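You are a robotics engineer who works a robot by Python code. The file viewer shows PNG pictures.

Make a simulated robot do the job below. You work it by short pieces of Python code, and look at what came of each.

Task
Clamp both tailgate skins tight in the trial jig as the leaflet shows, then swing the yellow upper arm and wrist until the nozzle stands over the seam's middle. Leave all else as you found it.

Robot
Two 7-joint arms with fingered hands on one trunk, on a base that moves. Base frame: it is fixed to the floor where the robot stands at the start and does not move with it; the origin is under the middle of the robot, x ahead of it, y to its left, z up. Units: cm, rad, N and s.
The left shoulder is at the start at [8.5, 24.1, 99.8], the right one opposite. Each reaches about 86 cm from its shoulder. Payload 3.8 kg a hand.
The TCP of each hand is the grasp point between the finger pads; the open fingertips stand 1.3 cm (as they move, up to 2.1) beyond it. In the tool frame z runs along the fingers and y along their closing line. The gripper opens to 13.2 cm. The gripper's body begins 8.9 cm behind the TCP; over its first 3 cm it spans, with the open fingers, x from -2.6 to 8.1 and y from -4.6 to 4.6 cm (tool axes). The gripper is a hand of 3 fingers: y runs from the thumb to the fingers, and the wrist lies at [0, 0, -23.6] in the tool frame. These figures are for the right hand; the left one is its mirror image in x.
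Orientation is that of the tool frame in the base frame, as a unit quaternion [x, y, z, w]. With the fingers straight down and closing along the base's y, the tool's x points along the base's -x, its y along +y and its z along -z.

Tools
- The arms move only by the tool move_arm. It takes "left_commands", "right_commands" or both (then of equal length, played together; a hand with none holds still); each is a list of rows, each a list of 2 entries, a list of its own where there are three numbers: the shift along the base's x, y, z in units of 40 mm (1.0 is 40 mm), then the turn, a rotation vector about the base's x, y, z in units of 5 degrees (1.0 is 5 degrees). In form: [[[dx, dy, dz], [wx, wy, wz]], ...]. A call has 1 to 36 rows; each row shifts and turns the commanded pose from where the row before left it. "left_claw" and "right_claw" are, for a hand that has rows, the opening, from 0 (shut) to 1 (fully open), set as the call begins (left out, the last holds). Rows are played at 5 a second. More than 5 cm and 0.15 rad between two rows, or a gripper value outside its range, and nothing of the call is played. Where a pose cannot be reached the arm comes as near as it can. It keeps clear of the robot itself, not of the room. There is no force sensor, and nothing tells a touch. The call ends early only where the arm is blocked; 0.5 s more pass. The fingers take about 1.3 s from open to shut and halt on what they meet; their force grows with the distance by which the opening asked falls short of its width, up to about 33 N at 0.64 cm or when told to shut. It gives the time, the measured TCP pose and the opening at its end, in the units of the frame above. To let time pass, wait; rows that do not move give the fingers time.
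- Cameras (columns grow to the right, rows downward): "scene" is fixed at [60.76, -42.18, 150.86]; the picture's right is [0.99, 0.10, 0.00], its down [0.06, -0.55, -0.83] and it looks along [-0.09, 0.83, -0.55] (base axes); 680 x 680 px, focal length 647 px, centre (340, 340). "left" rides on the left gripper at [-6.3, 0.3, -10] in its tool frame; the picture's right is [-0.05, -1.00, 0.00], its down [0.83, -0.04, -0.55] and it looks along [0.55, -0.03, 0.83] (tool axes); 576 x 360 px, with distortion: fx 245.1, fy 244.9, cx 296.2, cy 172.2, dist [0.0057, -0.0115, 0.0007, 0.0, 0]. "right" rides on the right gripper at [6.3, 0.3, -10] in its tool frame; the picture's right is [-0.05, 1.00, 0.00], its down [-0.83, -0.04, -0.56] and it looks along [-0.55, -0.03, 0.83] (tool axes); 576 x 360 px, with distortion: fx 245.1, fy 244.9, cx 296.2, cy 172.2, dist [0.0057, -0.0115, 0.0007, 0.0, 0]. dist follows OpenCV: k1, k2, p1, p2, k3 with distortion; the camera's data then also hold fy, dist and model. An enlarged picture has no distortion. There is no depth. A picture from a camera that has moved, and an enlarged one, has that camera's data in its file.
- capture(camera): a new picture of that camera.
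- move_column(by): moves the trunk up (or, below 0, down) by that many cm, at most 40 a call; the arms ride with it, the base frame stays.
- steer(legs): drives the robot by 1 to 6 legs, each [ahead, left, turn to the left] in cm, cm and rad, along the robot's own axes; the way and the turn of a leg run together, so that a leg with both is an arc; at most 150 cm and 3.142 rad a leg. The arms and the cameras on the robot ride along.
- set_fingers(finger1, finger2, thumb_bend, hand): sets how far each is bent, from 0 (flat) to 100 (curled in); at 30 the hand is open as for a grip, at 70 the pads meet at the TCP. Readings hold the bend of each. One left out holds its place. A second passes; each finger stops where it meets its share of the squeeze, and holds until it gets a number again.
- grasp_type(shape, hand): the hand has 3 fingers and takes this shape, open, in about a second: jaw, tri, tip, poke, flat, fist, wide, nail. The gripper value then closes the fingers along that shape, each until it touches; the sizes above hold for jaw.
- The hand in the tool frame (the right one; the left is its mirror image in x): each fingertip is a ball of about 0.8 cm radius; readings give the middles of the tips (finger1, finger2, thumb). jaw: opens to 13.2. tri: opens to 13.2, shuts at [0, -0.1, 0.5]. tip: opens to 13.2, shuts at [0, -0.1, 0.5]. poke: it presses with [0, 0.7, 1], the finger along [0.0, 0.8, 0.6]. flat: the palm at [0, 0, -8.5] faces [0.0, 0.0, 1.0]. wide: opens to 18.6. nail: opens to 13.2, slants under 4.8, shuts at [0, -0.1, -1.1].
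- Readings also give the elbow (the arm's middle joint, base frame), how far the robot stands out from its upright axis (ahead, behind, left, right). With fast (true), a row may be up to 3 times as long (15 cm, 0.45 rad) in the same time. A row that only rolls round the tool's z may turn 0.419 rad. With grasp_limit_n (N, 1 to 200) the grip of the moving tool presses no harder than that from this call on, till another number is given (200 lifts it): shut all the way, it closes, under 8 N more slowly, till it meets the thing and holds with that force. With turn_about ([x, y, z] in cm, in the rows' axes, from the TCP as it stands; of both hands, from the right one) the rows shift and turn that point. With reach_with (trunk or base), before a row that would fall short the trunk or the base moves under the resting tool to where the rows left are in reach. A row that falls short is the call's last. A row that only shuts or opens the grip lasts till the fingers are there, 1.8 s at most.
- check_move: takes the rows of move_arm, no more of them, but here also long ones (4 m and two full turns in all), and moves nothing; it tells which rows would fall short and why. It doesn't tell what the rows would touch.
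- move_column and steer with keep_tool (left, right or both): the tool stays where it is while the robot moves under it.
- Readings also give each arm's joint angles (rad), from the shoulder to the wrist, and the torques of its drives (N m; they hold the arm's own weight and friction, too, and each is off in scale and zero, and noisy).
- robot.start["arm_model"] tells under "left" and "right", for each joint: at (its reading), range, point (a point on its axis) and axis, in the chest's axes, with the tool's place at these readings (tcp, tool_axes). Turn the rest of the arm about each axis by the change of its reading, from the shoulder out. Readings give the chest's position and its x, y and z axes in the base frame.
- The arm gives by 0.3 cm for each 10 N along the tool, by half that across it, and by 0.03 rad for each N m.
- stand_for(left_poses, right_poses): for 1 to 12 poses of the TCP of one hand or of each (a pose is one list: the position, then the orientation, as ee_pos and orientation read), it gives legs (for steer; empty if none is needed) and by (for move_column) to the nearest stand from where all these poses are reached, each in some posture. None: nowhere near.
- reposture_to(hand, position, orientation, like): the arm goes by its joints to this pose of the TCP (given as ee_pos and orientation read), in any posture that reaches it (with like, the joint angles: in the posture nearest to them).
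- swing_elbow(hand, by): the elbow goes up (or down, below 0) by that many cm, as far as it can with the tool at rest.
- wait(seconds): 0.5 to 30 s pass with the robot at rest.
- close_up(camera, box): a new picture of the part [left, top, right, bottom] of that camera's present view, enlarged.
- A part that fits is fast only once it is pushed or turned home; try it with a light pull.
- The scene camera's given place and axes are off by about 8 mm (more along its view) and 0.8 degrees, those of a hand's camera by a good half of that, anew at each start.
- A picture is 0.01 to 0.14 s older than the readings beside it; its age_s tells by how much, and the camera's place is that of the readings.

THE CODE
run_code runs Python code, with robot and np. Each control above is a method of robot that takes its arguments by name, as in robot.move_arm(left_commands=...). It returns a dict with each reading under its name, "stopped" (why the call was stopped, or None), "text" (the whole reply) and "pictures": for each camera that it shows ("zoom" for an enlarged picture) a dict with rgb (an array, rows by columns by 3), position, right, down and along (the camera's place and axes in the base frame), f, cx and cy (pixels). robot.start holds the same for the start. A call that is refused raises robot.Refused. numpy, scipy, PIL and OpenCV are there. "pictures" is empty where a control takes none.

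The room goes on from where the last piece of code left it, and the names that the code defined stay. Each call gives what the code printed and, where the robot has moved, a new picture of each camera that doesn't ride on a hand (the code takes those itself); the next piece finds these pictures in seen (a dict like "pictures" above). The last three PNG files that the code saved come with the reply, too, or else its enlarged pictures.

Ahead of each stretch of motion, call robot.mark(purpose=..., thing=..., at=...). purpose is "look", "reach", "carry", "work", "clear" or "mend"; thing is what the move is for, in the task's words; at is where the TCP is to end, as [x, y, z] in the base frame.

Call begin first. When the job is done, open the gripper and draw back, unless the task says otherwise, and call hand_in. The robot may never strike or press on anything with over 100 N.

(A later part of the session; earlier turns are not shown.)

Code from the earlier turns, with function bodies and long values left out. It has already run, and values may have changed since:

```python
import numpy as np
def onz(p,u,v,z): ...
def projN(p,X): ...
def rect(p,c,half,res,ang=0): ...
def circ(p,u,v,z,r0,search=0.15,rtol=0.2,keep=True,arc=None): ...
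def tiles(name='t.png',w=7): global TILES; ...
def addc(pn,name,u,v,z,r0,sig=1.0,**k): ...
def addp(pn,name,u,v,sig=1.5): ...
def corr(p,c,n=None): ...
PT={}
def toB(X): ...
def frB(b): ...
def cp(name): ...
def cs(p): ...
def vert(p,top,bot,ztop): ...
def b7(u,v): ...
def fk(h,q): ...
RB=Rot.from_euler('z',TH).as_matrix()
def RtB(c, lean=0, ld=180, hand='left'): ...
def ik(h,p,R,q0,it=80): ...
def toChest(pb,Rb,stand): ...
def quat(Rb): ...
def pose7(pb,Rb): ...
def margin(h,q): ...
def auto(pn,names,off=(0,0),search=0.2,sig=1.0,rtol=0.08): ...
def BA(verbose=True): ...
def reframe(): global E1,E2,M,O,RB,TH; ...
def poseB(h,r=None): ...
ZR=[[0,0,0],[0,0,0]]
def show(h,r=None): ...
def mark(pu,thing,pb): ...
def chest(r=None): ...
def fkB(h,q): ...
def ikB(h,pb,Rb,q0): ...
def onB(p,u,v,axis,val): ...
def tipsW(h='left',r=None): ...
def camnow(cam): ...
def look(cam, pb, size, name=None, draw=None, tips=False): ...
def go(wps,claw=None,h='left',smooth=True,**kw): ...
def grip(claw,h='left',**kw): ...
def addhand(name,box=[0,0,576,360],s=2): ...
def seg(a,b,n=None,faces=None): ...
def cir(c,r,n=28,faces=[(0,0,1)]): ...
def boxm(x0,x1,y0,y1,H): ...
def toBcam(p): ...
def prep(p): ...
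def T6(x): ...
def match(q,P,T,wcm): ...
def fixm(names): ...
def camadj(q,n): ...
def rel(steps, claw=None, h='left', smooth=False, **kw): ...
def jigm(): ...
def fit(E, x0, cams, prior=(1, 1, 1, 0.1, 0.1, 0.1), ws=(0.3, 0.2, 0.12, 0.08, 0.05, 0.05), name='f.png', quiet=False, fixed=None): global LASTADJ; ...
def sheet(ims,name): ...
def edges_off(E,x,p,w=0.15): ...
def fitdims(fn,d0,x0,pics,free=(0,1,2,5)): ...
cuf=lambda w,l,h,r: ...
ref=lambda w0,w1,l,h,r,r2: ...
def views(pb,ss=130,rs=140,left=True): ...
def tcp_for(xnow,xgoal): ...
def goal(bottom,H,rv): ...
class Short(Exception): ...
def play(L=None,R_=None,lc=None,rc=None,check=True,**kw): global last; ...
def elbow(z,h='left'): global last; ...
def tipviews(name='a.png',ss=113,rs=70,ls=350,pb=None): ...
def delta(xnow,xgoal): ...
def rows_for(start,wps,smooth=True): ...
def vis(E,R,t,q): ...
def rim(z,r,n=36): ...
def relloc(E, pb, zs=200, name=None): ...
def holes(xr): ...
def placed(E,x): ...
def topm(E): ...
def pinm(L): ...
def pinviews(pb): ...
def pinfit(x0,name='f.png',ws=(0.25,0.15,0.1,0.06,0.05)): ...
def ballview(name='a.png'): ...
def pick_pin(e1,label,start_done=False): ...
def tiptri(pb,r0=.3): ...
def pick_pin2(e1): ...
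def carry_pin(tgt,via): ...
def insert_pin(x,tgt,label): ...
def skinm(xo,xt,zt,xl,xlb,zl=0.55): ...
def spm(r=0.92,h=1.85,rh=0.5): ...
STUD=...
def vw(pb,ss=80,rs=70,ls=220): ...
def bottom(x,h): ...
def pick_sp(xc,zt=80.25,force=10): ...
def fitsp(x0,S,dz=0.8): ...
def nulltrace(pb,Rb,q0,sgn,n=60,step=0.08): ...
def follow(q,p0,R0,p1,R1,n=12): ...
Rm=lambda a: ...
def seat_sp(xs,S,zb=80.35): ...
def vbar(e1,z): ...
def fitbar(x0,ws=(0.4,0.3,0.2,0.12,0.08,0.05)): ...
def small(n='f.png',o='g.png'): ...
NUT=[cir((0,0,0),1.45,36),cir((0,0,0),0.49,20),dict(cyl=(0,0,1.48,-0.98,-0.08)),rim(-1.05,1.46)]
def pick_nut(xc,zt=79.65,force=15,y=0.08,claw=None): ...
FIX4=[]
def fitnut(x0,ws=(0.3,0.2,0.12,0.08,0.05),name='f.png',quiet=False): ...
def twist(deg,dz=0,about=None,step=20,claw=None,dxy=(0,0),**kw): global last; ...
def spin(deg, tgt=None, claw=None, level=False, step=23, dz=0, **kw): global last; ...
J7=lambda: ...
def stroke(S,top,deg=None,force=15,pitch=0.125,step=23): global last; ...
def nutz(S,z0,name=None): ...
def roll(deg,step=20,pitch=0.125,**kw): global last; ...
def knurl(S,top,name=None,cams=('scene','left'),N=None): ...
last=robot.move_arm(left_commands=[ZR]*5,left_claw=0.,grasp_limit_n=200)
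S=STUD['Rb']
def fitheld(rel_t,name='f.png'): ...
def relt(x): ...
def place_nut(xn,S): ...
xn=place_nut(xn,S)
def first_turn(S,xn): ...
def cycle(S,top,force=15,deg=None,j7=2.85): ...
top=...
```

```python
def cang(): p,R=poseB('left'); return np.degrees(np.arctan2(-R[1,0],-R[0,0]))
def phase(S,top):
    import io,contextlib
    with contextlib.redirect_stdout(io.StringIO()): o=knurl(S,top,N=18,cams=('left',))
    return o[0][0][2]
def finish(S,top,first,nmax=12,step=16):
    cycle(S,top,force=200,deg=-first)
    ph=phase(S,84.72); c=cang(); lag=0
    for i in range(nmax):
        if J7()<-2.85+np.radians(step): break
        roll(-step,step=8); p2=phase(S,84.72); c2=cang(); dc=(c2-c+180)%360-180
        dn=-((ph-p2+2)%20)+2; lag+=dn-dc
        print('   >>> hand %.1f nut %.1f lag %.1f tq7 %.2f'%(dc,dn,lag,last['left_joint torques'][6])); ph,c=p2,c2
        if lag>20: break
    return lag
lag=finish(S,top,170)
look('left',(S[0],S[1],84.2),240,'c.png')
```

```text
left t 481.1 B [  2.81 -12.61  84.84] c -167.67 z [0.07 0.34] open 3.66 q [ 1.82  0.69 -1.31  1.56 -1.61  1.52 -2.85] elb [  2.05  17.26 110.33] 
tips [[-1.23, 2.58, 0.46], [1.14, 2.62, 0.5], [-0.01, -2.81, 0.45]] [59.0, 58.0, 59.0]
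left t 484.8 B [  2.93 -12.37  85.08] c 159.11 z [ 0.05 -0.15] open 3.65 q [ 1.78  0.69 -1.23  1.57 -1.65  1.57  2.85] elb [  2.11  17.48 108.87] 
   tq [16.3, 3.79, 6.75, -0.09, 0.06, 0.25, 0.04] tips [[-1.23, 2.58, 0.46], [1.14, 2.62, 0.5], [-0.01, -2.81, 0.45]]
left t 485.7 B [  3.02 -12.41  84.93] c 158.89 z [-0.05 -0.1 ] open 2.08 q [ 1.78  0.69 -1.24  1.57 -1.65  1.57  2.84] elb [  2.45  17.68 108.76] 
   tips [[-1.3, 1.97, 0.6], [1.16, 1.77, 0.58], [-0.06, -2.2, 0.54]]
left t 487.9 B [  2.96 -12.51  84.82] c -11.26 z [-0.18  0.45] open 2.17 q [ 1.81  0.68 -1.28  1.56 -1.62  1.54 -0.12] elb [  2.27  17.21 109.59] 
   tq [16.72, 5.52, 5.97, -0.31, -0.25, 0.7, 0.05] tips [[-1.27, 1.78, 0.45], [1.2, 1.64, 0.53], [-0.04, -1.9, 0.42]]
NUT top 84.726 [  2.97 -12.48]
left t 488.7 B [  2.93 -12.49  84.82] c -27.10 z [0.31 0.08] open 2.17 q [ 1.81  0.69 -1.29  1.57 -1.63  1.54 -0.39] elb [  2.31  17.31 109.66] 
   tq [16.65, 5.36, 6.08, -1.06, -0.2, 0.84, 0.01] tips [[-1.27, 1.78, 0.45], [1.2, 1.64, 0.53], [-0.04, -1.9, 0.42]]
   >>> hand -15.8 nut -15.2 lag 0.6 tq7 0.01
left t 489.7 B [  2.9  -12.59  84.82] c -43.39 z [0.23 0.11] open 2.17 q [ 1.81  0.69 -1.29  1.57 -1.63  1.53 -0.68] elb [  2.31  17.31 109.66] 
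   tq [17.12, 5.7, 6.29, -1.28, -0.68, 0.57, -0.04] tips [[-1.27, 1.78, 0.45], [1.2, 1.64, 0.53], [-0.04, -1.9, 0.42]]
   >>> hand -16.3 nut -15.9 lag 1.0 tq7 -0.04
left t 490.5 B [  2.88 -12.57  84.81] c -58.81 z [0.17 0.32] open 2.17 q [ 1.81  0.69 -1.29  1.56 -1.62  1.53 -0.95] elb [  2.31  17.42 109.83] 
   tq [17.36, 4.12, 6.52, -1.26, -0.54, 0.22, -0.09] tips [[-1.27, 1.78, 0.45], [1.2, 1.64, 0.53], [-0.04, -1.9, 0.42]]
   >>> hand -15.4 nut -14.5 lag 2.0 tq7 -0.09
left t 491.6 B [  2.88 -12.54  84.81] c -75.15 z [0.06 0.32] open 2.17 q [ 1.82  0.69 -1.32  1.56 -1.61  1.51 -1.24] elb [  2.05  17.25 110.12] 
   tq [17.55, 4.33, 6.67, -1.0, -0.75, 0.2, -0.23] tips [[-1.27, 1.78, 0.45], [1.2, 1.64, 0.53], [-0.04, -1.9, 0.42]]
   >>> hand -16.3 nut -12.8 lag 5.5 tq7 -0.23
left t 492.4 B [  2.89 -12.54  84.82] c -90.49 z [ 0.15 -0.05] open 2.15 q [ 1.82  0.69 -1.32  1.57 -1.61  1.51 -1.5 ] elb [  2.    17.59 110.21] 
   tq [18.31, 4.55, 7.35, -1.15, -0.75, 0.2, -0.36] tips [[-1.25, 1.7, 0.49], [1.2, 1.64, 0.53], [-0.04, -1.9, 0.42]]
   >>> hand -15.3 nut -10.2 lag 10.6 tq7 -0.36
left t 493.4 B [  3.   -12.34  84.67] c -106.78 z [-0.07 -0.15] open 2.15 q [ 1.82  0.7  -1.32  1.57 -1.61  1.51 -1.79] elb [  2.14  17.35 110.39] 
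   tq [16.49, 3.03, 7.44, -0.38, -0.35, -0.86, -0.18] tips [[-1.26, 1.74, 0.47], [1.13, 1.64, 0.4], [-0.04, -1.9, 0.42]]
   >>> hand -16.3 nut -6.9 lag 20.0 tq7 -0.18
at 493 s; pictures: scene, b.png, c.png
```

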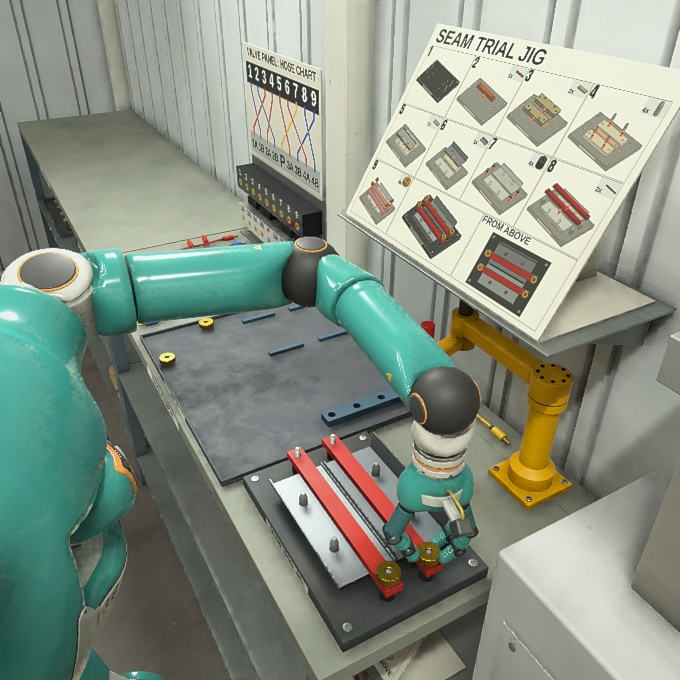

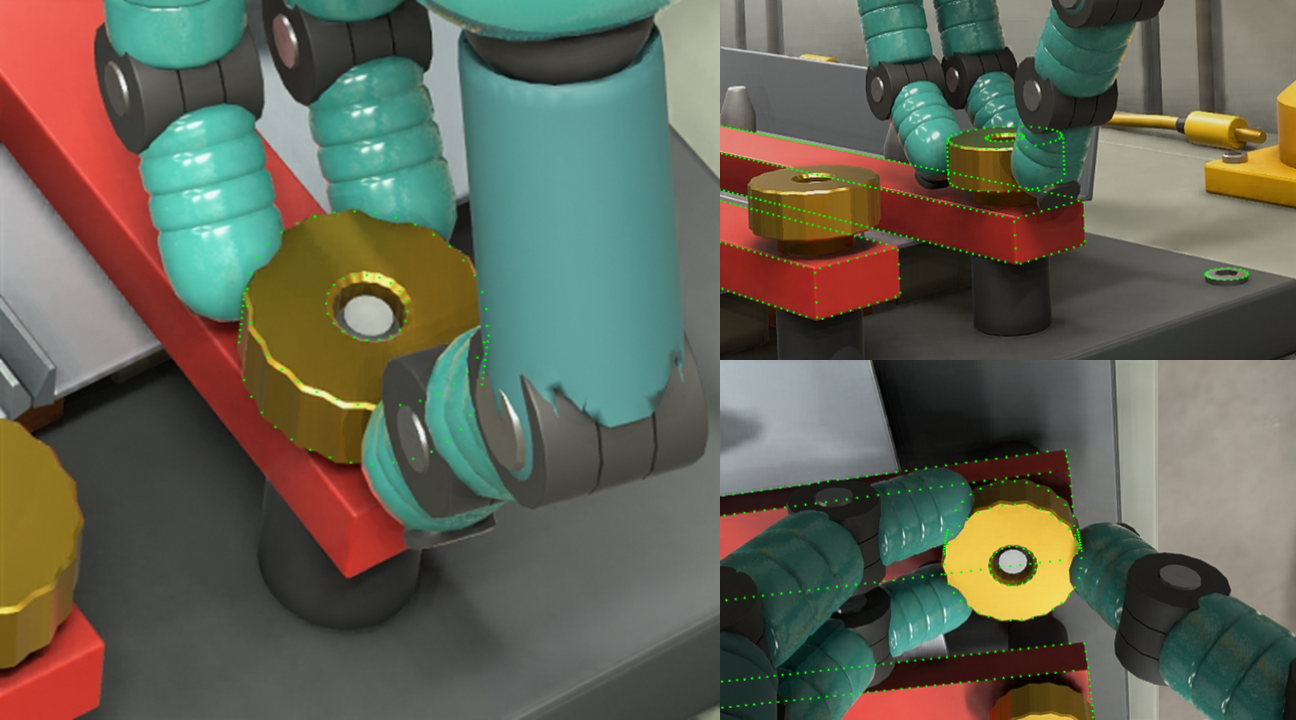

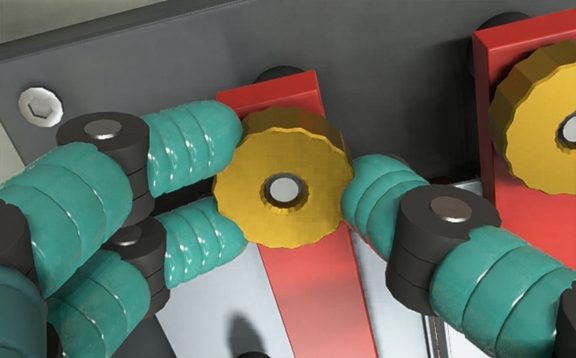

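```python
def nip(S,steps=(12,7,7),z=84.8):
    global last
    p,R=poseB('left'); d=np.array([S[0],S[1],z])-R@np.array([0,0.1,0])-p
    rows=([[[float(x) for x in RB@d/4],[0.,0.,0.]]] if np.linalg.norm(d)>0.12 else [])+[ZR]*5
    last=robot.move_arm(left_commands=rows,left_claw=0.,grasp_limit_n=200); show('left'); print('   ',last['left_joint torques'],last['left_fingertips'])
    ph=phase(S,84.71); c=cang()
    for s in steps:
        roll(-s,step=5,pitch=0); p2=phase(S,84.71); c2=cang(); dc=(c2-c+180)%360-180
        print('   >>> hand %.1f nut %.1f tq7 %.2f'%(dc,-((ph-p2+4)%20)+4,last['left_joint torques'][6])); ph,c=p2,c2
grip(3.5/13.2); print('phase',phase(S,84.71))
nip(S)
grip(3.65/13.2); print('phase',phase(S,84.71)); nutz(S,84.7)
```

```text
left t 494.6 B [  2.97 -12.44  84.71] c -107.20 z [-0.03 -0.25] open 3.55 q [ 1.82  0.69 -1.32  1.57 -1.61  1.5  -1.8 ] elb [  2.38  17.56 110.29] 
tips [[-1.25, 2.56, 0.48], [1.24, 2.57, 0.49], [0.01, -2.7, 0.41]] [59.0, 59.0, 59.0]
phase 6.4
left t 496.6 B [  2.93 -12.33  84.58] c -107.20 z [-0.03 -0.25] open 2.28 q [ 1.82  0.69 -1.32  1.57 -1.61  1.5  -1.79] elb [  2.13  17.35 110.07] 
    [17.69, 4.92, 7.53, -1.09, -0.55, -0.05, 0.12] [[-1.22, 1.68, 0.54], [1.25, 1.74, 0.48], [0.05, -1.88, 0.34]]
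left t 497.7 B [  2.95 -12.32  84.62] c -118.44 z [-0.11 -0.03] open 2.25 q [ 1.82  0.7  -1.32  1.57 -1.61  1.5  -1.99] elb [  2.3   17.28 110.19] 
   tq [19.01, 5.12, 8.13, -1.46, -0.8, 0.38, -0.28] tips [[-1.22, 1.68, 0.54], [1.25, 1.74, 0.48], [0.05, -1.88, 0.34]]
   >>> hand -11.2 nut -0.7 tq7 -0.28
left t 498.5 B [  2.95 -12.32  84.63] c -125.25 z [-0.25  0.07] open 2.25 q [ 1.82  0.69 -1.32  1.56 -1.6   1.51 -2.11] elb [  2.3   17.28 110.19] 
   tq [19.61, 4.81, 8.38, -1.66, -1.13, -0.08, -0.43] tips [[-1.22, 1.68, 0.54], [1.25, 1.74, 0.48], [0.05, -1.88, 0.34]]
   >>> hand -6.8 nut -2.4 tq7 -0.43
left t 499.3 B [  3.   -12.33  84.6 ] c -132.39 z [-0.13  0.1 ] open 2.22 q [ 1.82  0.7  -1.32  1.56 -1.61  1.51 -2.24] elb [  2.12  17.52 110.62] 
   tq [18.62, 3.08, 8.02, -0.81, -0.4, -0.52, -0.19] tips [[-1.21, 1.81, 0.53], [1.24, 1.65, 0.38], [0.05, -1.88, 0.34]]
   >>> hand -7.1 nut 0.5 tq7 -0.19
left t 500.6 B [  3.12 -12.51  84.68] c -133.11 z [0. 0.] open 3.64 q [ 1.82  0.69 -1.32  1.56 -1.6   1.51 -2.25] elb [  2.25  17.21 110.54] 
tips [[-1.2, 2.62, 0.51], [1.22, 2.51, 0.54], [0.02, -2.81, 0.43]] [59.0, 59.0, 59.0]
phase 2.6
NUT top 84.728 [  2.94 -12.5 ]
at 501 s; pictures: scene, 1938_zoom.png, 1940_zoom.png, 1942_zoom.png
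```

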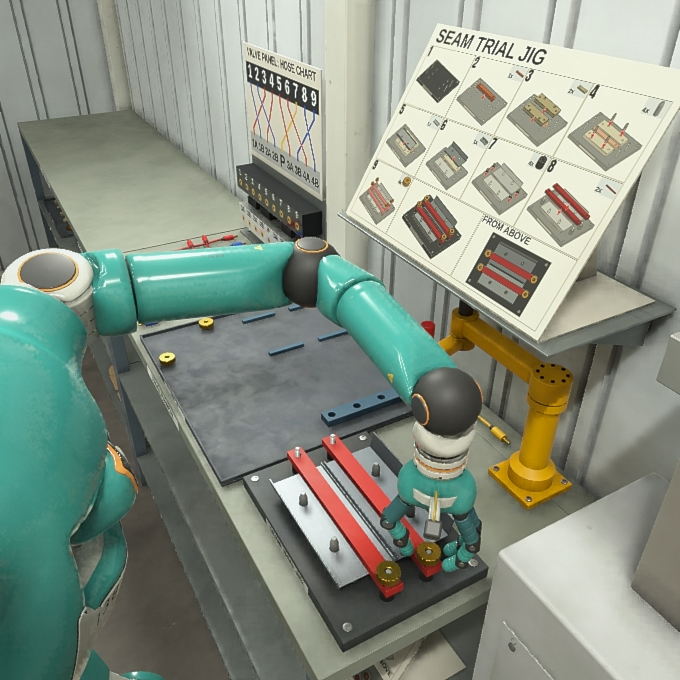

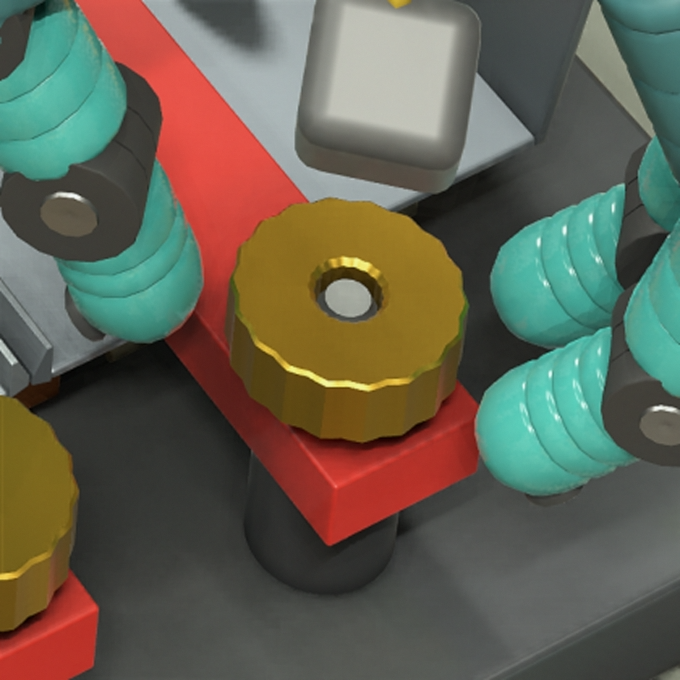

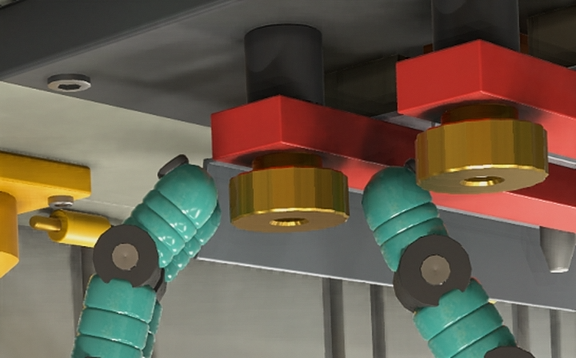

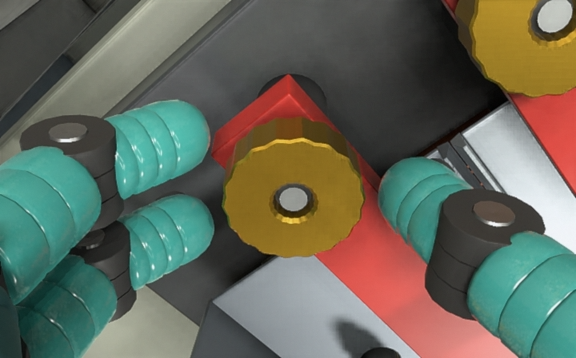

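```python
S=STUD['Rf']; p,R=poseB('left'); Rg=RtB(-118,0,0)
mark('work','nut',(S[0],S[1],84.75))
go([((3.05,-12.5,86.3),None,0.9),((2,-12.5,86.7),None,1.0),((-2.4,-12.45,86.7),Rg,1.6),((-3,-12.45,86.1),Rg,0.6),((-3,-12.45,84.75),Rg,0.45)])
print('phase',phase(S,84.71))
nip(S,steps=(13,7),z=84.72)
mark('clear','nut',poseB('left')[0])
grip(3.65/13.2); print('phase',phase(S,84.71)); look('scene',(0,-12.5,84),110,'a.png')
```

```text
left t 503.6 B [ -3.01 -12.41  84.81] c -117.96 z [ 0.28 -0.17] open 3.71 q [ 1.83  0.68 -1.32  1.75 -1.62  1.51 -1.78] elb [  2.07  16.9  110.14] 
phase 10.0
left t 505.2 B [ -2.94 -12.42  84.67] c -118.12 z [ 0.28 -0.17] open 2.2 q [ 1.82  0.68 -1.32  1.76 -1.63  1.51 -1.78] elb [  2.15  16.85 110.26] 
    [16.52, 4.44, 7.35, -0.65, -0.33, 0.36, 0.11] [[-1.22, 1.73, 0.55], [1.19, 1.73, 0.58], [0.01, -1.8, 0.23]]
left t 506.2 B [ -2.91 -12.37  84.68] c -130.28 z [0.08 0.24] open 2.19 q [ 1.83  0.68 -1.32  1.75 -1.62  1.52 -2.  ] elb [  2.41  16.94 110.05] 
   tq [17.83, 2.47, 8.71, -0.38, -0.37, -0.57, -0.32] tips [[-1.16, 1.77, 0.52], [1.19, 1.73, 0.58], [-0.03, -1.85, 0.31]]
   >>> hand -12.2 nut -5.2 tq7 -0.32
left t 507.0 B [ -2.99 -12.27  84.77] c -137.19 z [0.34 0.03] open 2.13 q [ 1.83  0.68 -1.32  1.76 -1.62  1.51 -2.12] elb [  2.03  17.   110.22] 
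   tq [17.75, 1.3, 8.59, 0.17, 0.03, -0.77, -0.27] tips [[-1.16, 1.77, 0.52], [1.22, 1.54, 0.46], [-0.03, -1.85, 0.31]]
   >>> hand -6.9 nut -0.5 tq7 -0.27
left t 508.2 B [ -3.14 -12.4   84.68] c -137.84 z [ 0.24 -0.1 ] open 3.67 q [ 1.83  0.68 -1.32  1.76 -1.62  1.51 -2.12] elb [  2.27  17.22 110.48] 
tips [[-1.19, 2.56, 0.48], [1.23, 2.76, 0.5], [-0.03, -2.74, 0.45]] [59.0, 59.0, 59.0]
phase 3.4
at 508 s; pictures: scene, a.png
```

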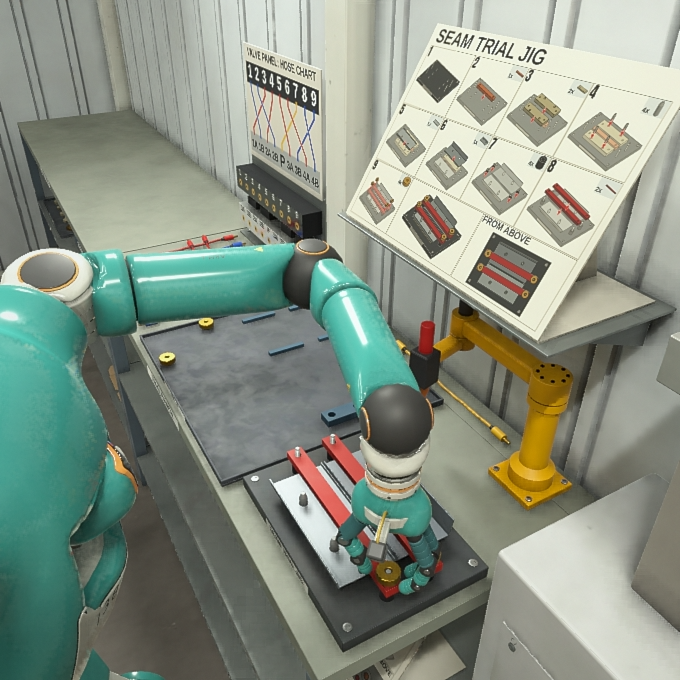

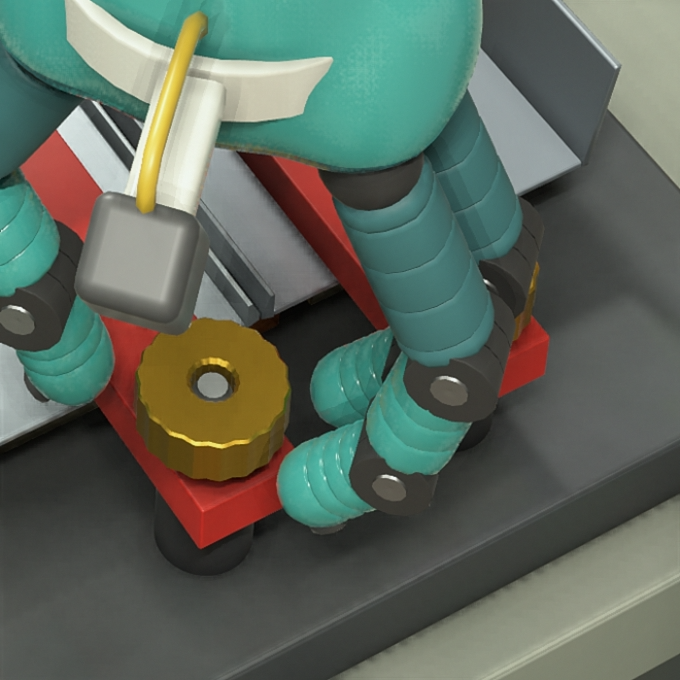

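```python
xN=toB(PT['nutA']); p=look('scene',xN,50); uv,r=circ(p,*projN(p,frB(xN)),80.1,0.51,search=0.3,keep=False,rtol=0.08); print(toB(onz(p,*uv,80.1)),r,xN)
look('scene',xN,50,'a.png',draw=[(e1,e2,79.4) for e1 in (-4,-3,3,4) for e2 in (63,63.5)])
RN=RtB(103,0.7,13)
mark('clear','nut',(-3,-12.4,87))
go([((-3.1,-12.4,86.6),None,1.0),((-2,-8,87.4),RtB(-120,0,0),2.4,0.14),((1.5,14,87.3),RtB(-45,0,0),3.0,0.14),((2,33,86),RtB(25,0,0),3.0,0.14)])
mark('reach','nut',(xN[0],xN[1],81.4))
go([((0,56,83),RtB(95,0.5,13),3.0,0.14),((xN[0],xN[1]-0.4,82),RN,2.0),((xN[0],xN[1],81.5),RN,0.5)])
xN=relloc(NUT,xN,zs=220,name='b.png'); print(xN)
```

```text
[-0.53 61.4  80.1 ] 0.5149767242969473 [-0.55 61.41 80.1 ]
left t 513.7 B [ 1.8  32.86 86.18] c 24.79 z [ 0.23 -0.02] open 3.71 q [ 1.38  2.1  -1.32  2.21 -1.4   1.11 -0.29] elb [-18.32  51.47 122.4 ] 
left t 517.2 B [-0.49 61.6  81.45] c 102.85 z [-0.83 -0.01] open 3.71 q [ 1.35  2.21 -1.9   1.53 -0.9   0.87 -0.08] elb [-22.16  52.05 123.14] 
[-0.53 61.38 80.1 ]
at 517 s; pictures: scene, a.png, b.png
```

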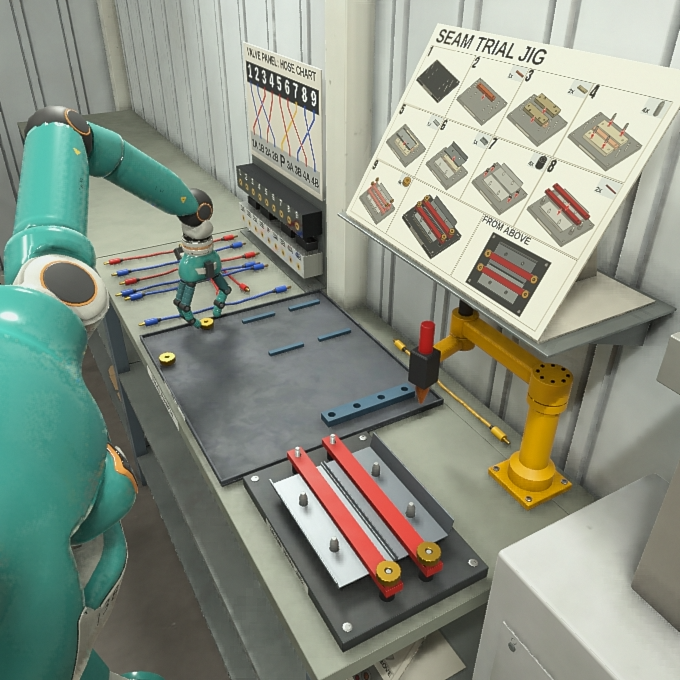

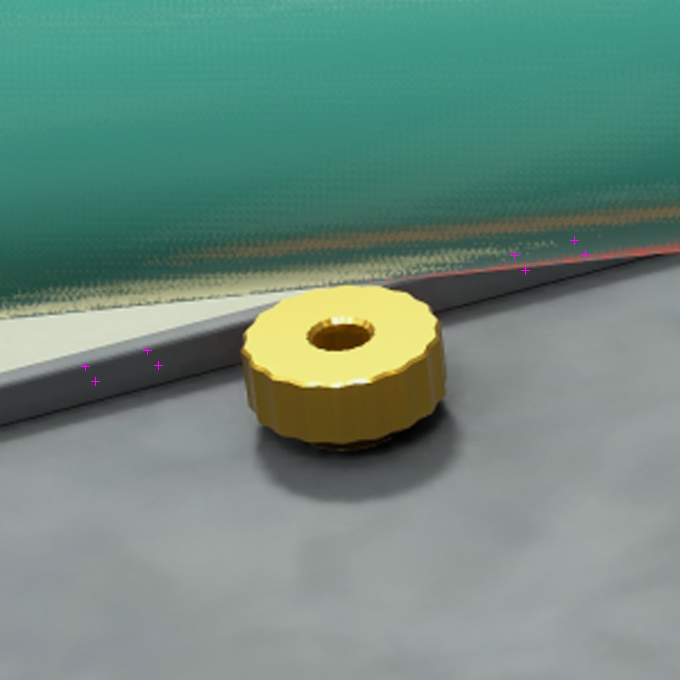

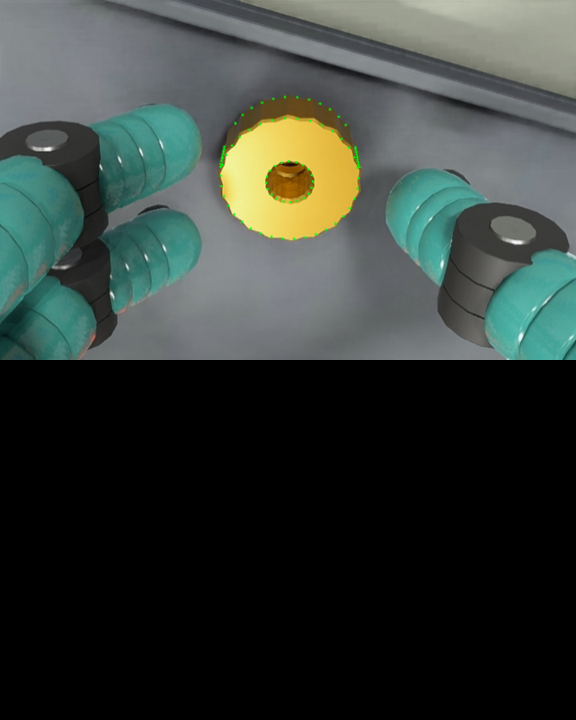

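```python
xn=pick_nut(xN); p,R=poseB('left'); rel_t=R.T@(xn[:3]-RB.T@LASTADJ[6:9]-p)
assert 1.9<last['left_opening']<2.6
S=STUD['Lb']; Rg=RtB(168,0,0); pg=np.array([S[0],S[1],86.7])-Rg@rel_t
mark('carry','nut',pg)
go([(p+[0,-0.05,0.9],None,0.45),(p+[0.2,-1.5,2.6],None,1.0),((1.5,50,84.5),RtB(118,0,0),2.8),((3,30,86.5),RtB(150,0,0),3.3),(pg+[0,3.5,0.7],Rg,3.0),(pg+[0,0.3,0.3],Rg,1.3),(pg,Rg,0.4)])
xn=fitheld(rel_t); print(bottom(xn,1.6))
look('right',(S[0],S[1],85),32,'b.png')
```

```text
left t 518.9 B [-0.37 61.4  80.16] c 102.85 z [-0.89  0.09] open 3.71 q [ 1.34  2.18 -1.92  1.53 -0.89  0.83 -0.08] elb [-21.26  52.01 122.66] 
tipsB [array([-3.14, 61.99, 79.72]), array([-2.6 , 59.69, 79.66]), array([ 2.28, 62.04, 79.67])]
left t 520.0 B [-0.39 61.38 80.2 ] c 102.85 z [-0.83 -0.01] open 2.15 q [ 1.34  2.18 -1.92  1.53 -0.89  0.83 -0.08] elb [-21.26  52.01 122.66] 
tips [[-1.18, 1.93, 0.53], [1.17, 1.71, 0.63], [0.04, -2.24, 0.42]] [63.0, 65.0, 63.0]
tipsB [array([-2.54, 62.1 , 79.7 ]), array([-1.81, 59.86, 79.59]), array([ 1.8 , 61.84, 79.75])]
pos [-0.433, 61.471, 80.069] rot deg [ 0.23 -0.57 -0.  ] rcam [ 0. -0.  0.] [0. 0. 0.] lcam [ 0.02 -0.03 -0.04] [ 0. -0.  0.] n 112 inl 0.81
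in tool [-0.14  0.    0.1 ]
left t 526.1 B [ 3.3  12.38 86.98] c 167.93 z [0.2  0.17] open 2.14 q [ 1.48  1.44 -1.06  2.15 -1.56  1.5   2.82] elb [ -3.1   41.59 112.76] 
pos [2.911, 12.302, 86.751] rot deg [ 0.02 -0.11  0.  ] rcam [-0.02 -0.02 -0.07] [-0.1  -0.08 -0.02] lcam [ 0.02  0.03 -0.  ] [ 0.06 -0.02 -0.03] n 398 inl 0.89
[ 2.91 12.3  85.15]
at 526 s; pictures: scene, a.png, f.png, b.png
```

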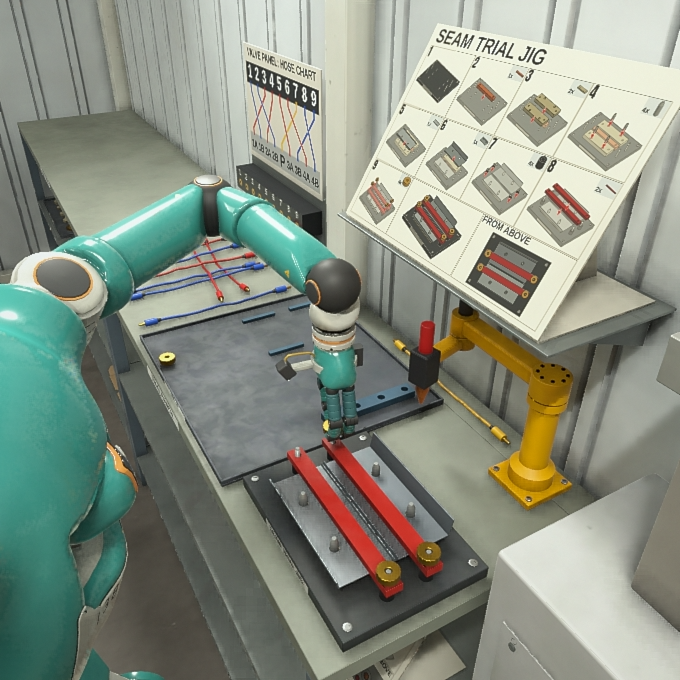

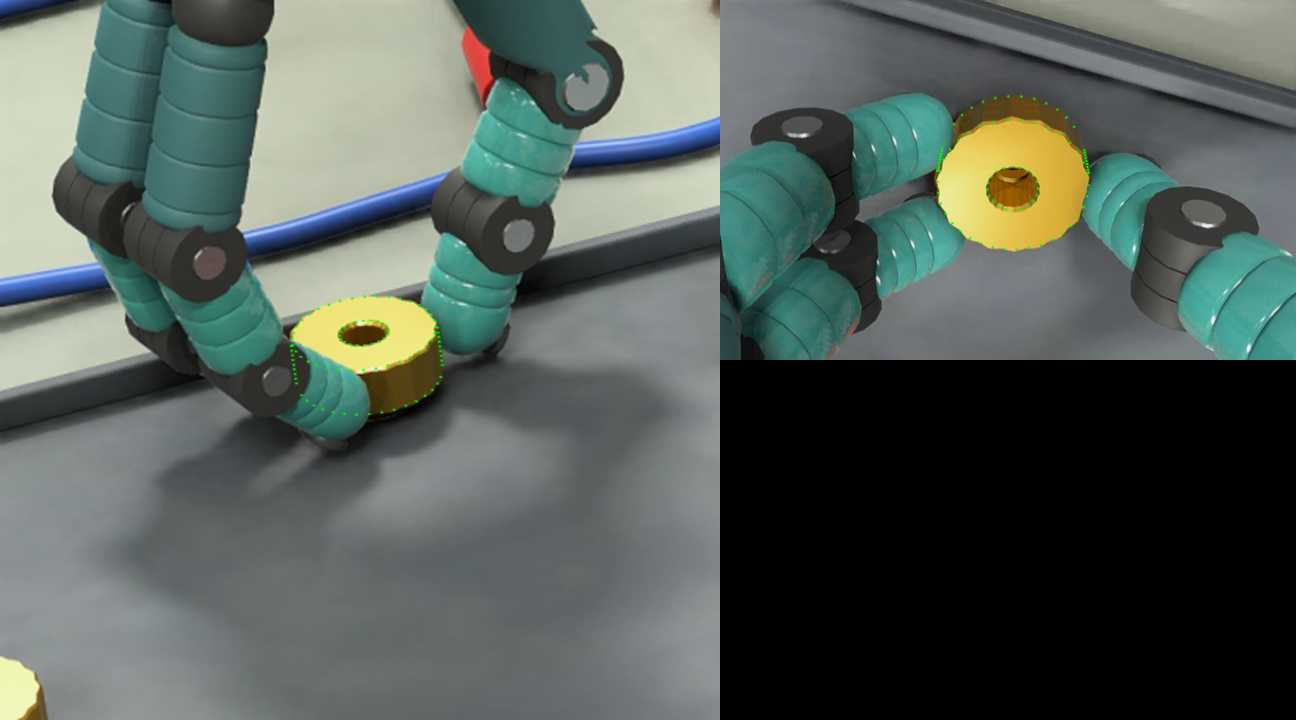

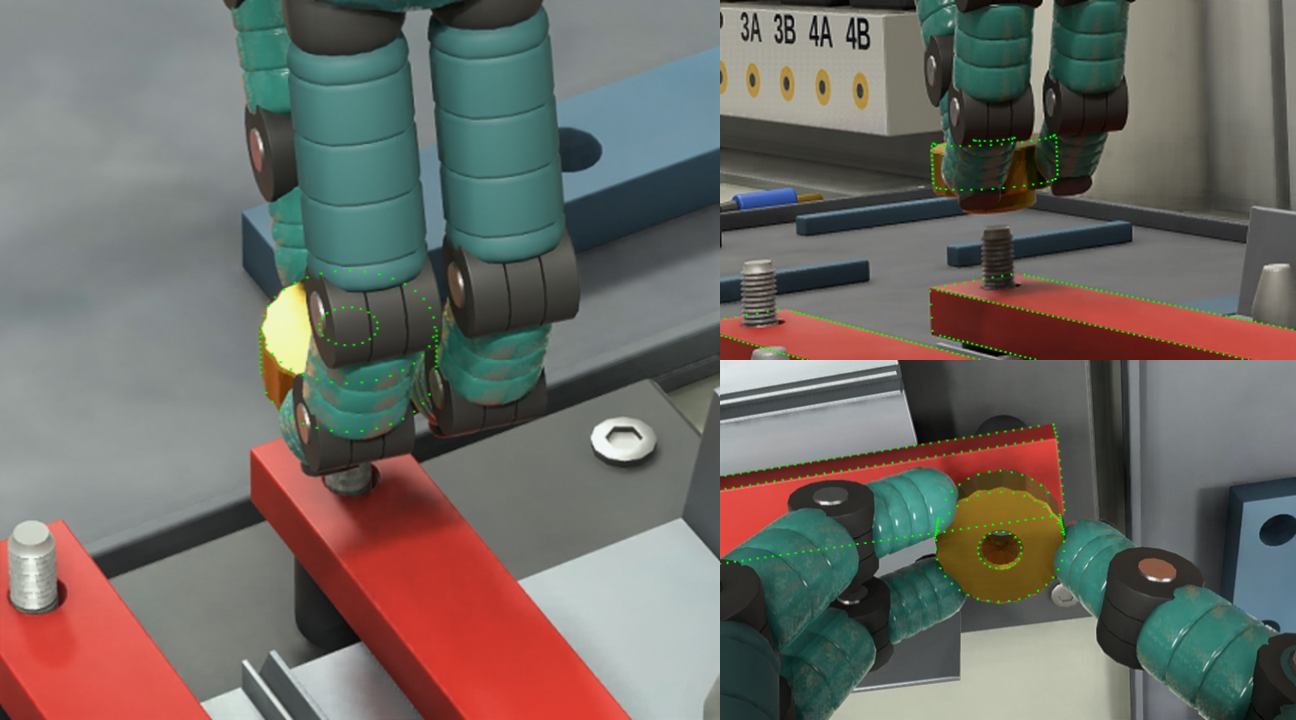

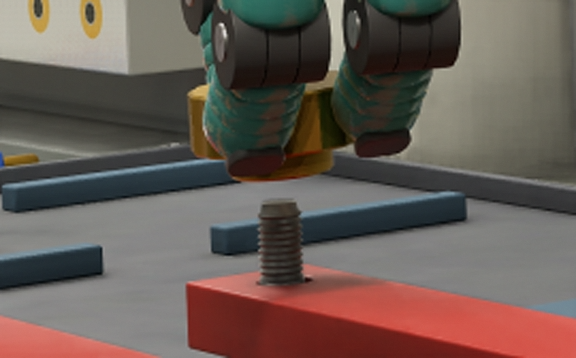

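```python
NUT2=NUT[:3]+[rim(-1.1,1.46),dict(cyl=(0,0,0.88,-1.55,-1.35)),rim(-1.6,0.86)]
V=vw((3,12.4,85.8),ss=80,rs=45,ls=260)
x=fit(NUT2,xn+[0,0,0,0,np.radians(-3),0],V,prior=(.3,.3,.05,.03,.03,1e-4),fixed=FIX4,ws=(0.15,0.12,0.08,0.05)); print(bottom(x,1.6))
```

```text
pos [2.94, 12.342, 86.643] rot deg [ 0.17 -3.13 -0.  ] rcam [ 0.01 -0.03 -0.05] [-0.11 -0.02 -0.05] lcam [ 0.02  0.05 -0.02] [ 0.04 -0.03 -0.02] n 358 inl 0.89
[ 3.03 12.35 85.05]
at 526 s; pictures: f.png
```

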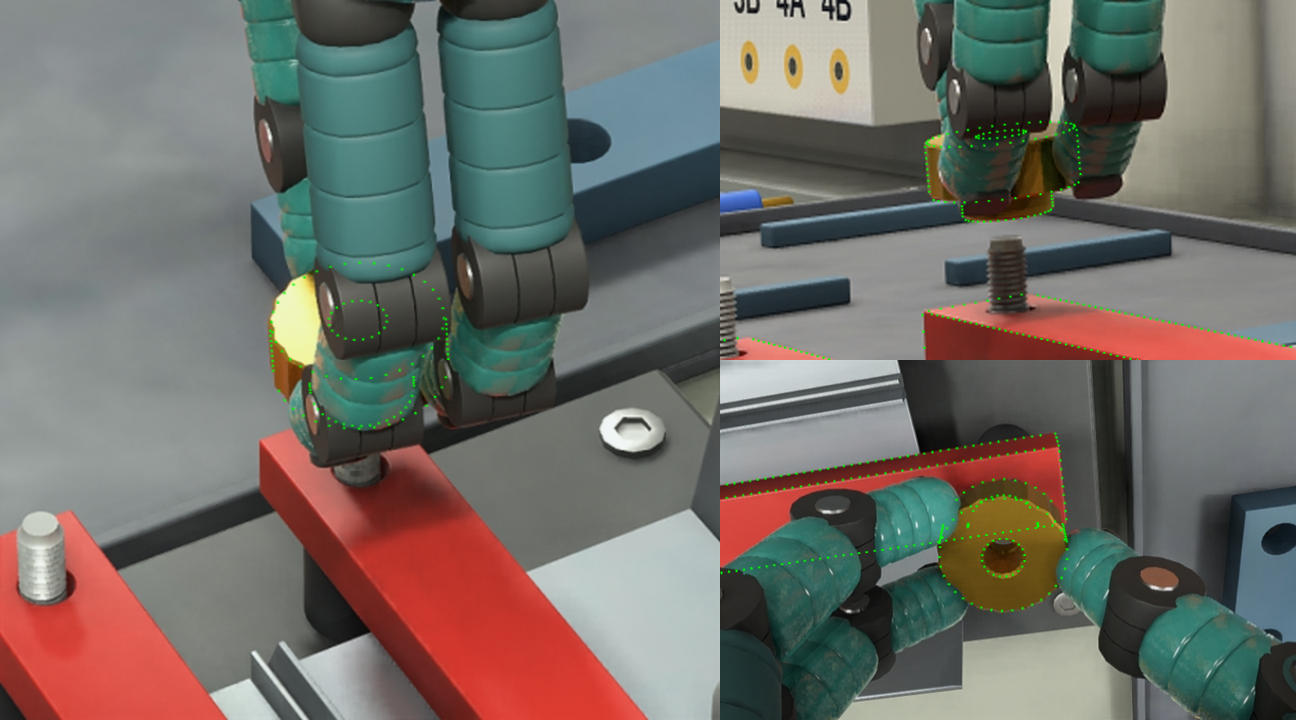

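```python
def fitheld(x0,name='f.png',tp=.02,pp=.3,zp=.08):
    V=vw((x0[0],x0[1],x0[2]-0.9),ss=80,rs=70 if x0[1]<0 else 45,ls=260)
    return fit(NUT2,x0,V,prior=(pp,pp,zp,tp,tp,1e-4),fixed=FIX4,ws=(0.22,0.16,0.12,0.08,0.05),name=name)
def place_nut(xn,S):
    mark('carry','nut',(S[0],S[1],85.25))
    for it in range(2):
        e=S[:2]-bottom(xn,1.6)[:2]
        if np.linalg.norm(e)<0.1 and xn[2]<86.55: break
        XG=np.array([S[0],S[1],86.35,0,0,0]); d,w=delta(xn,XG); w[2]=0
        if np.linalg.norm(w)<2: w=None; d=np.r_[e,86.35-xn[2]]; XG=xn+np.r_[d,0,0,0]
        rel([(d,w,0.22,0.035)]); xn=fitheld(XG); print('bottom',bottom(xn,1.6))
    e=S[:2]-bottom(xn,1.6)[:2]; assert np.linalg.norm(e)<0.16
    t0=np.array(last['left_joint torques'])
    rel([(np.r_[e*0.8,85.85-xn[2]],None,0.17),((0,0,-0.72),None,0.18)])
    print('dtq',np.array(last['left_joint torques'])-t0)
    return fitheld(np.r_[S[:2],85.2,0,0,0],tp=.01,pp=.05,zp=.2)
xn=place_nut(x,S)
look('right',(S[0],S[1],84.6),32,'a.png')
```

```text
left t 526.8 B [ 3.32 12.52 86.48] c 167.91 z [-2.84 -0.52] open 2.14 q [ 1.46  1.44 -1.06  2.11 -1.51  1.49  2.77] elb [ -3.48  41.56 112.63] 
pos [3.06, 12.516, 86.248] rot deg [-0.69  0.23  0.  ] rcam [-0.01 -0.03 -0.07] [-0.09 -0.04 -0.03] lcam [ 0.05 -0.   -0.06] [-0.   -0.06  0.  ] n 395 inl 0.89
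bottom [ 3.05 12.5  84.65]
left t 528.5 B [ 3.24 12.53 85.5 ] c 167.91 z [-2.8  -0.42] open 2.14 q [ 1.45  1.43 -1.07  2.11 -1.54  1.47  2.77] elb [ -3.12  41.61 111.85] 
dtq [ 0.09 -0.86 -0.1   0.35  0.37 -0.18  0.  ]
pos [2.983, 12.539, 85.197] rot deg [-0.53 -0.59  0.  ] rcam [-0.02 -0.02 -0.1 ] [-0.08 -0.1  -0.04] lcam [ 0.02  0.05 -0.04] [ 0.03 -0.02 -0.01] n 472 inl 0.86
at 529 s; pictures: scene, f.png, a.png
```

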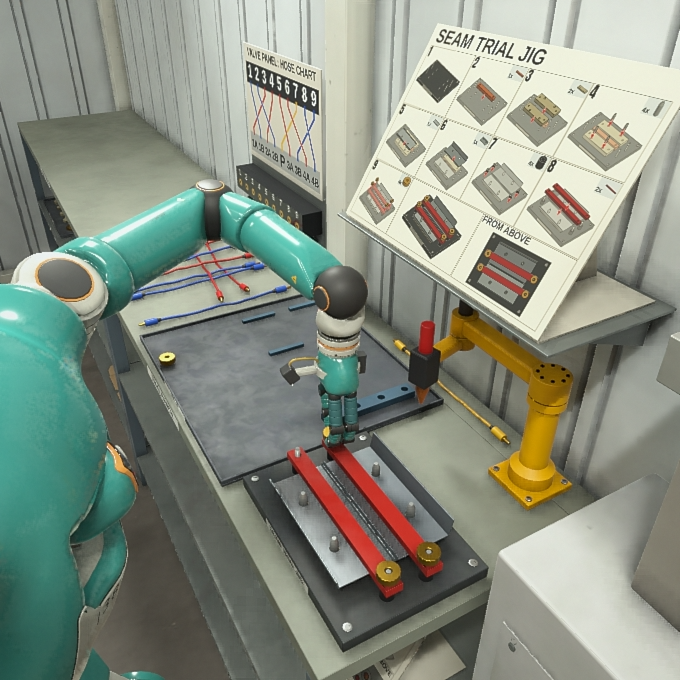

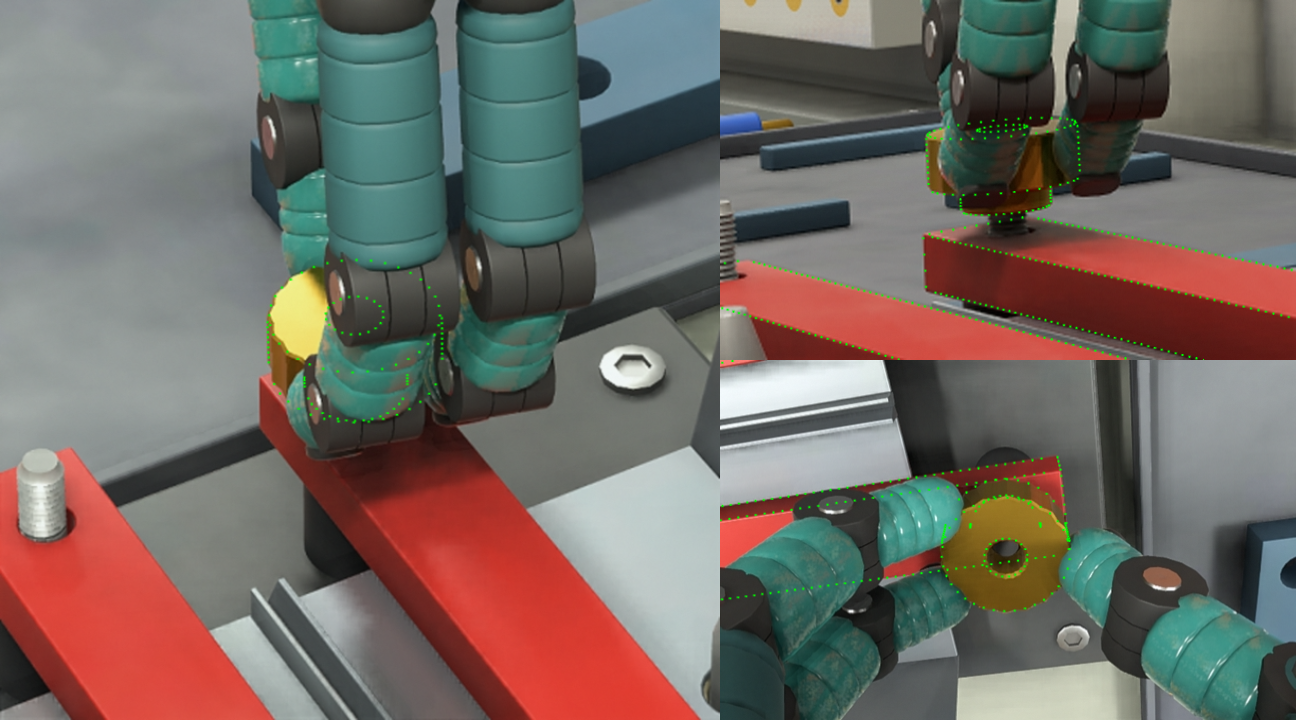

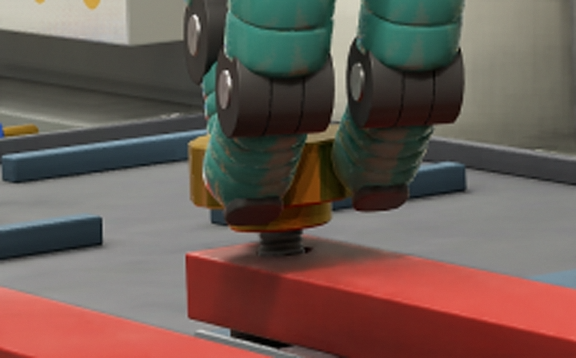

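```python
top=first_turn(S,xn)
assert 85.03<top<85.17
for i in range(3):
    t_=cycle(S,top); assert 0.07<top-t_<0.16; top=t_
look('right',(S[0],S[1],84.2),32,'a.png')
```

```text
about [-0.26 -0.05]
left t 532.7 B [ 3.09 12.81 85.3 ] c -152.21 z [-1.74 -2.31] open 2.17 q [ 1.46  1.47 -1.11  2.14 -1.54  1.41 -2.82] elb [ -3.53  42.35 112.82] 
tq [9.74, 5.4, 5.83, 1.24, 0.94, 0.24, 0.03] tips [[-1.16, 1.95, 0.48], [1.22, 1.59, 0.49], [-0.02, -2.09, 0.39]]
NUT top 85.058 [ 3.   12.56]
left t 534.0 B [ 3.01 12.69 85.2 ] c -152.05 z [-1.96 -2.18] open 3.61 q [ 1.46  1.47 -1.11  2.14 -1.54  1.41 -2.81] elb [ -3.53  42.35 112.82] 
tips [[-1.17, 2.58, 0.58], [1.16, 2.69, 0.49], [-0.04, -2.66, 0.38]] [59.0, 59.0, 59.0]
left t 537.6 B [ 2.91 12.51 85.24] c 172.38 z [0.16 0.43] open 3.59 q [ 1.46  1.43 -1.09  2.16 -1.59  1.47  2.9 ] elb [ -2.86  41.45 111.98] 
   tq [10.95, 5.78, 6.28, -0.22, 0.09, 0.3, 0.1] tips [[-1.17, 2.58, 0.58], [1.25, 2.6, 0.49], [-0.04, -2.66, 0.38]]
left t 538.9 B [ 2.9  12.51 85.22] c 172.05 z [0.02 0.36] open 2.29 q [ 1.46  1.43 -1.09  2.16 -1.59  1.47  2.9 ] elb [ -2.86  41.45 111.98] 
   tips [[-1.19, 1.57, 0.51], [1.21, 1.69, 0.48], [-0.05, -2.16, 0.34]]
left t 542.5 B [ 3.11 12.61 85.07] c -157.47 z [0.01 0.11] open 2.26 q [ 1.47  1.44 -1.11  2.16 -1.59  1.45 -2.86] elb [ -3.17  41.55 112.3 ] 
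   tq [10.2, 7.34, 5.97, -0.78, -0.36, 0.57, 0.04] tips [[-1.21, 1.71, 0.63], [1.14, 1.58, 0.49], [-0.05, -2.16, 0.34]]
NUT top 84.945 [ 3.01 12.55]
left t 543.7 B [ 3.03 12.58 84.97] c -157.31 z [0.14 0.22] open 3.69 q [ 1.47  1.44 -1.11  2.16 -1.6   1.45 -2.85] elb [ -3.17  41.55 112.3 ] 
tips [[-1.11, 2.61, 0.54], [1.25, 2.58, 0.44], [-0.03, -2.67, 0.38]] [59.0, 59.0, 59.0]
left t 547.3 B [ 2.91 12.56 85.27] c 169.57 z [-0.23  0.34] open 3.69 q [ 1.45  1.43 -1.08  2.15 -1.59  1.47  2.85] elb [ -2.98  41.62 112.07] 
   tq [11.26, 5.91, 6.42, -0.11, -0.01, 0.32, 0.11] tips [[-1.16, 2.6, 0.64], [1.25, 2.58, 0.44], [-0.03, -2.67, 0.38]]
left t 548.2 B [ 3.08 12.44 84.96] c 169.33 z [-0.38  0.28] open 2.39 q [ 1.45  1.43 -1.08  2.15 -1.59  1.47  2.84] elb [ -2.85  41.3  111.85] 
   tips [[-1.21, 1.86, 0.65], [1.22, 1.8, 0.57], [0.02, -2.39, 0.38]]
left t 551.8 B [ 3.07 12.56 84.8 ] c -157.21 z [-0.33  0.15] open 2.26 q [ 1.5   1.44 -1.15  2.15 -1.58  1.44 -2.85] elb [ -2.88  41.42 112.23] 
   tq [10.63, 5.69, 6.46, -0.35, -0.15, 0.16, 0.04] tips [[-1.21, 1.58, 0.49], [1.2, 1.58, 0.55], [0.04, -2.24, 0.47]]
NUT top 84.838 [ 3.01 12.54]
left t 552.9 B [ 3.08 12.57 84.81] c -156.95 z [-0.33  0.15] open 3.76 q [ 1.5   1.44 -1.15  2.15 -1.58  1.44 -2.85] elb [ -2.88  41.42 112.23] 
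tips [[-1.24, 2.64, 0.49], [1.1, 2.59, 0.54], [-0.02, -2.83, 0.31]] [59.0, 59.0, 58.0]
left t 556.5 B [ 2.99 12.38 85.03] c 170.04 z [-0.15 -0.06] open 3.73 q [ 1.46  1.43 -1.1   2.15 -1.59  1.45  2.86] elb [ -3.42  41.45 112.33] 
   tq [11.26, 5.64, 6.16, -0.78, 0.1, 0.27, 0.03] tips [[-1.24, 2.64, 0.49], [1.1, 2.59, 0.54], [-0.02, -2.83, 0.31]]
left t 557.4 B [ 2.95 12.3  84.81] c 169.68 z [-0.24 -0.27] open 2.51 q [ 1.46  1.43 -1.1   2.15 -1.59  1.45  2.85] elb [ -3.37  41.46 112.43] 
   tips [[-1.2, 1.81, 0.59], [1.25, 1.92, 0.55], [0.01, -2.49, 0.38]]
left t 561.1 B [ 3.14 12.4  84.68] c -157.21 z [0.24 0.09] open 2.12 q [ 1.49  1.44 -1.15  2.16 -1.6   1.43 -2.85] elb [ -2.94  41.36 113.11] 
   tq [10.96, 6.08, 5.95, 0.39, 0.85, 0.52, 0.09] tips [[-1.2, 1.55, 0.47], [1.23, 1.5, 0.51], [0.02, -2.14, 0.38]]
NUT top 84.722 [ 3.01 12.55]
at 561 s; pictures: scene, b.png, a.png
```

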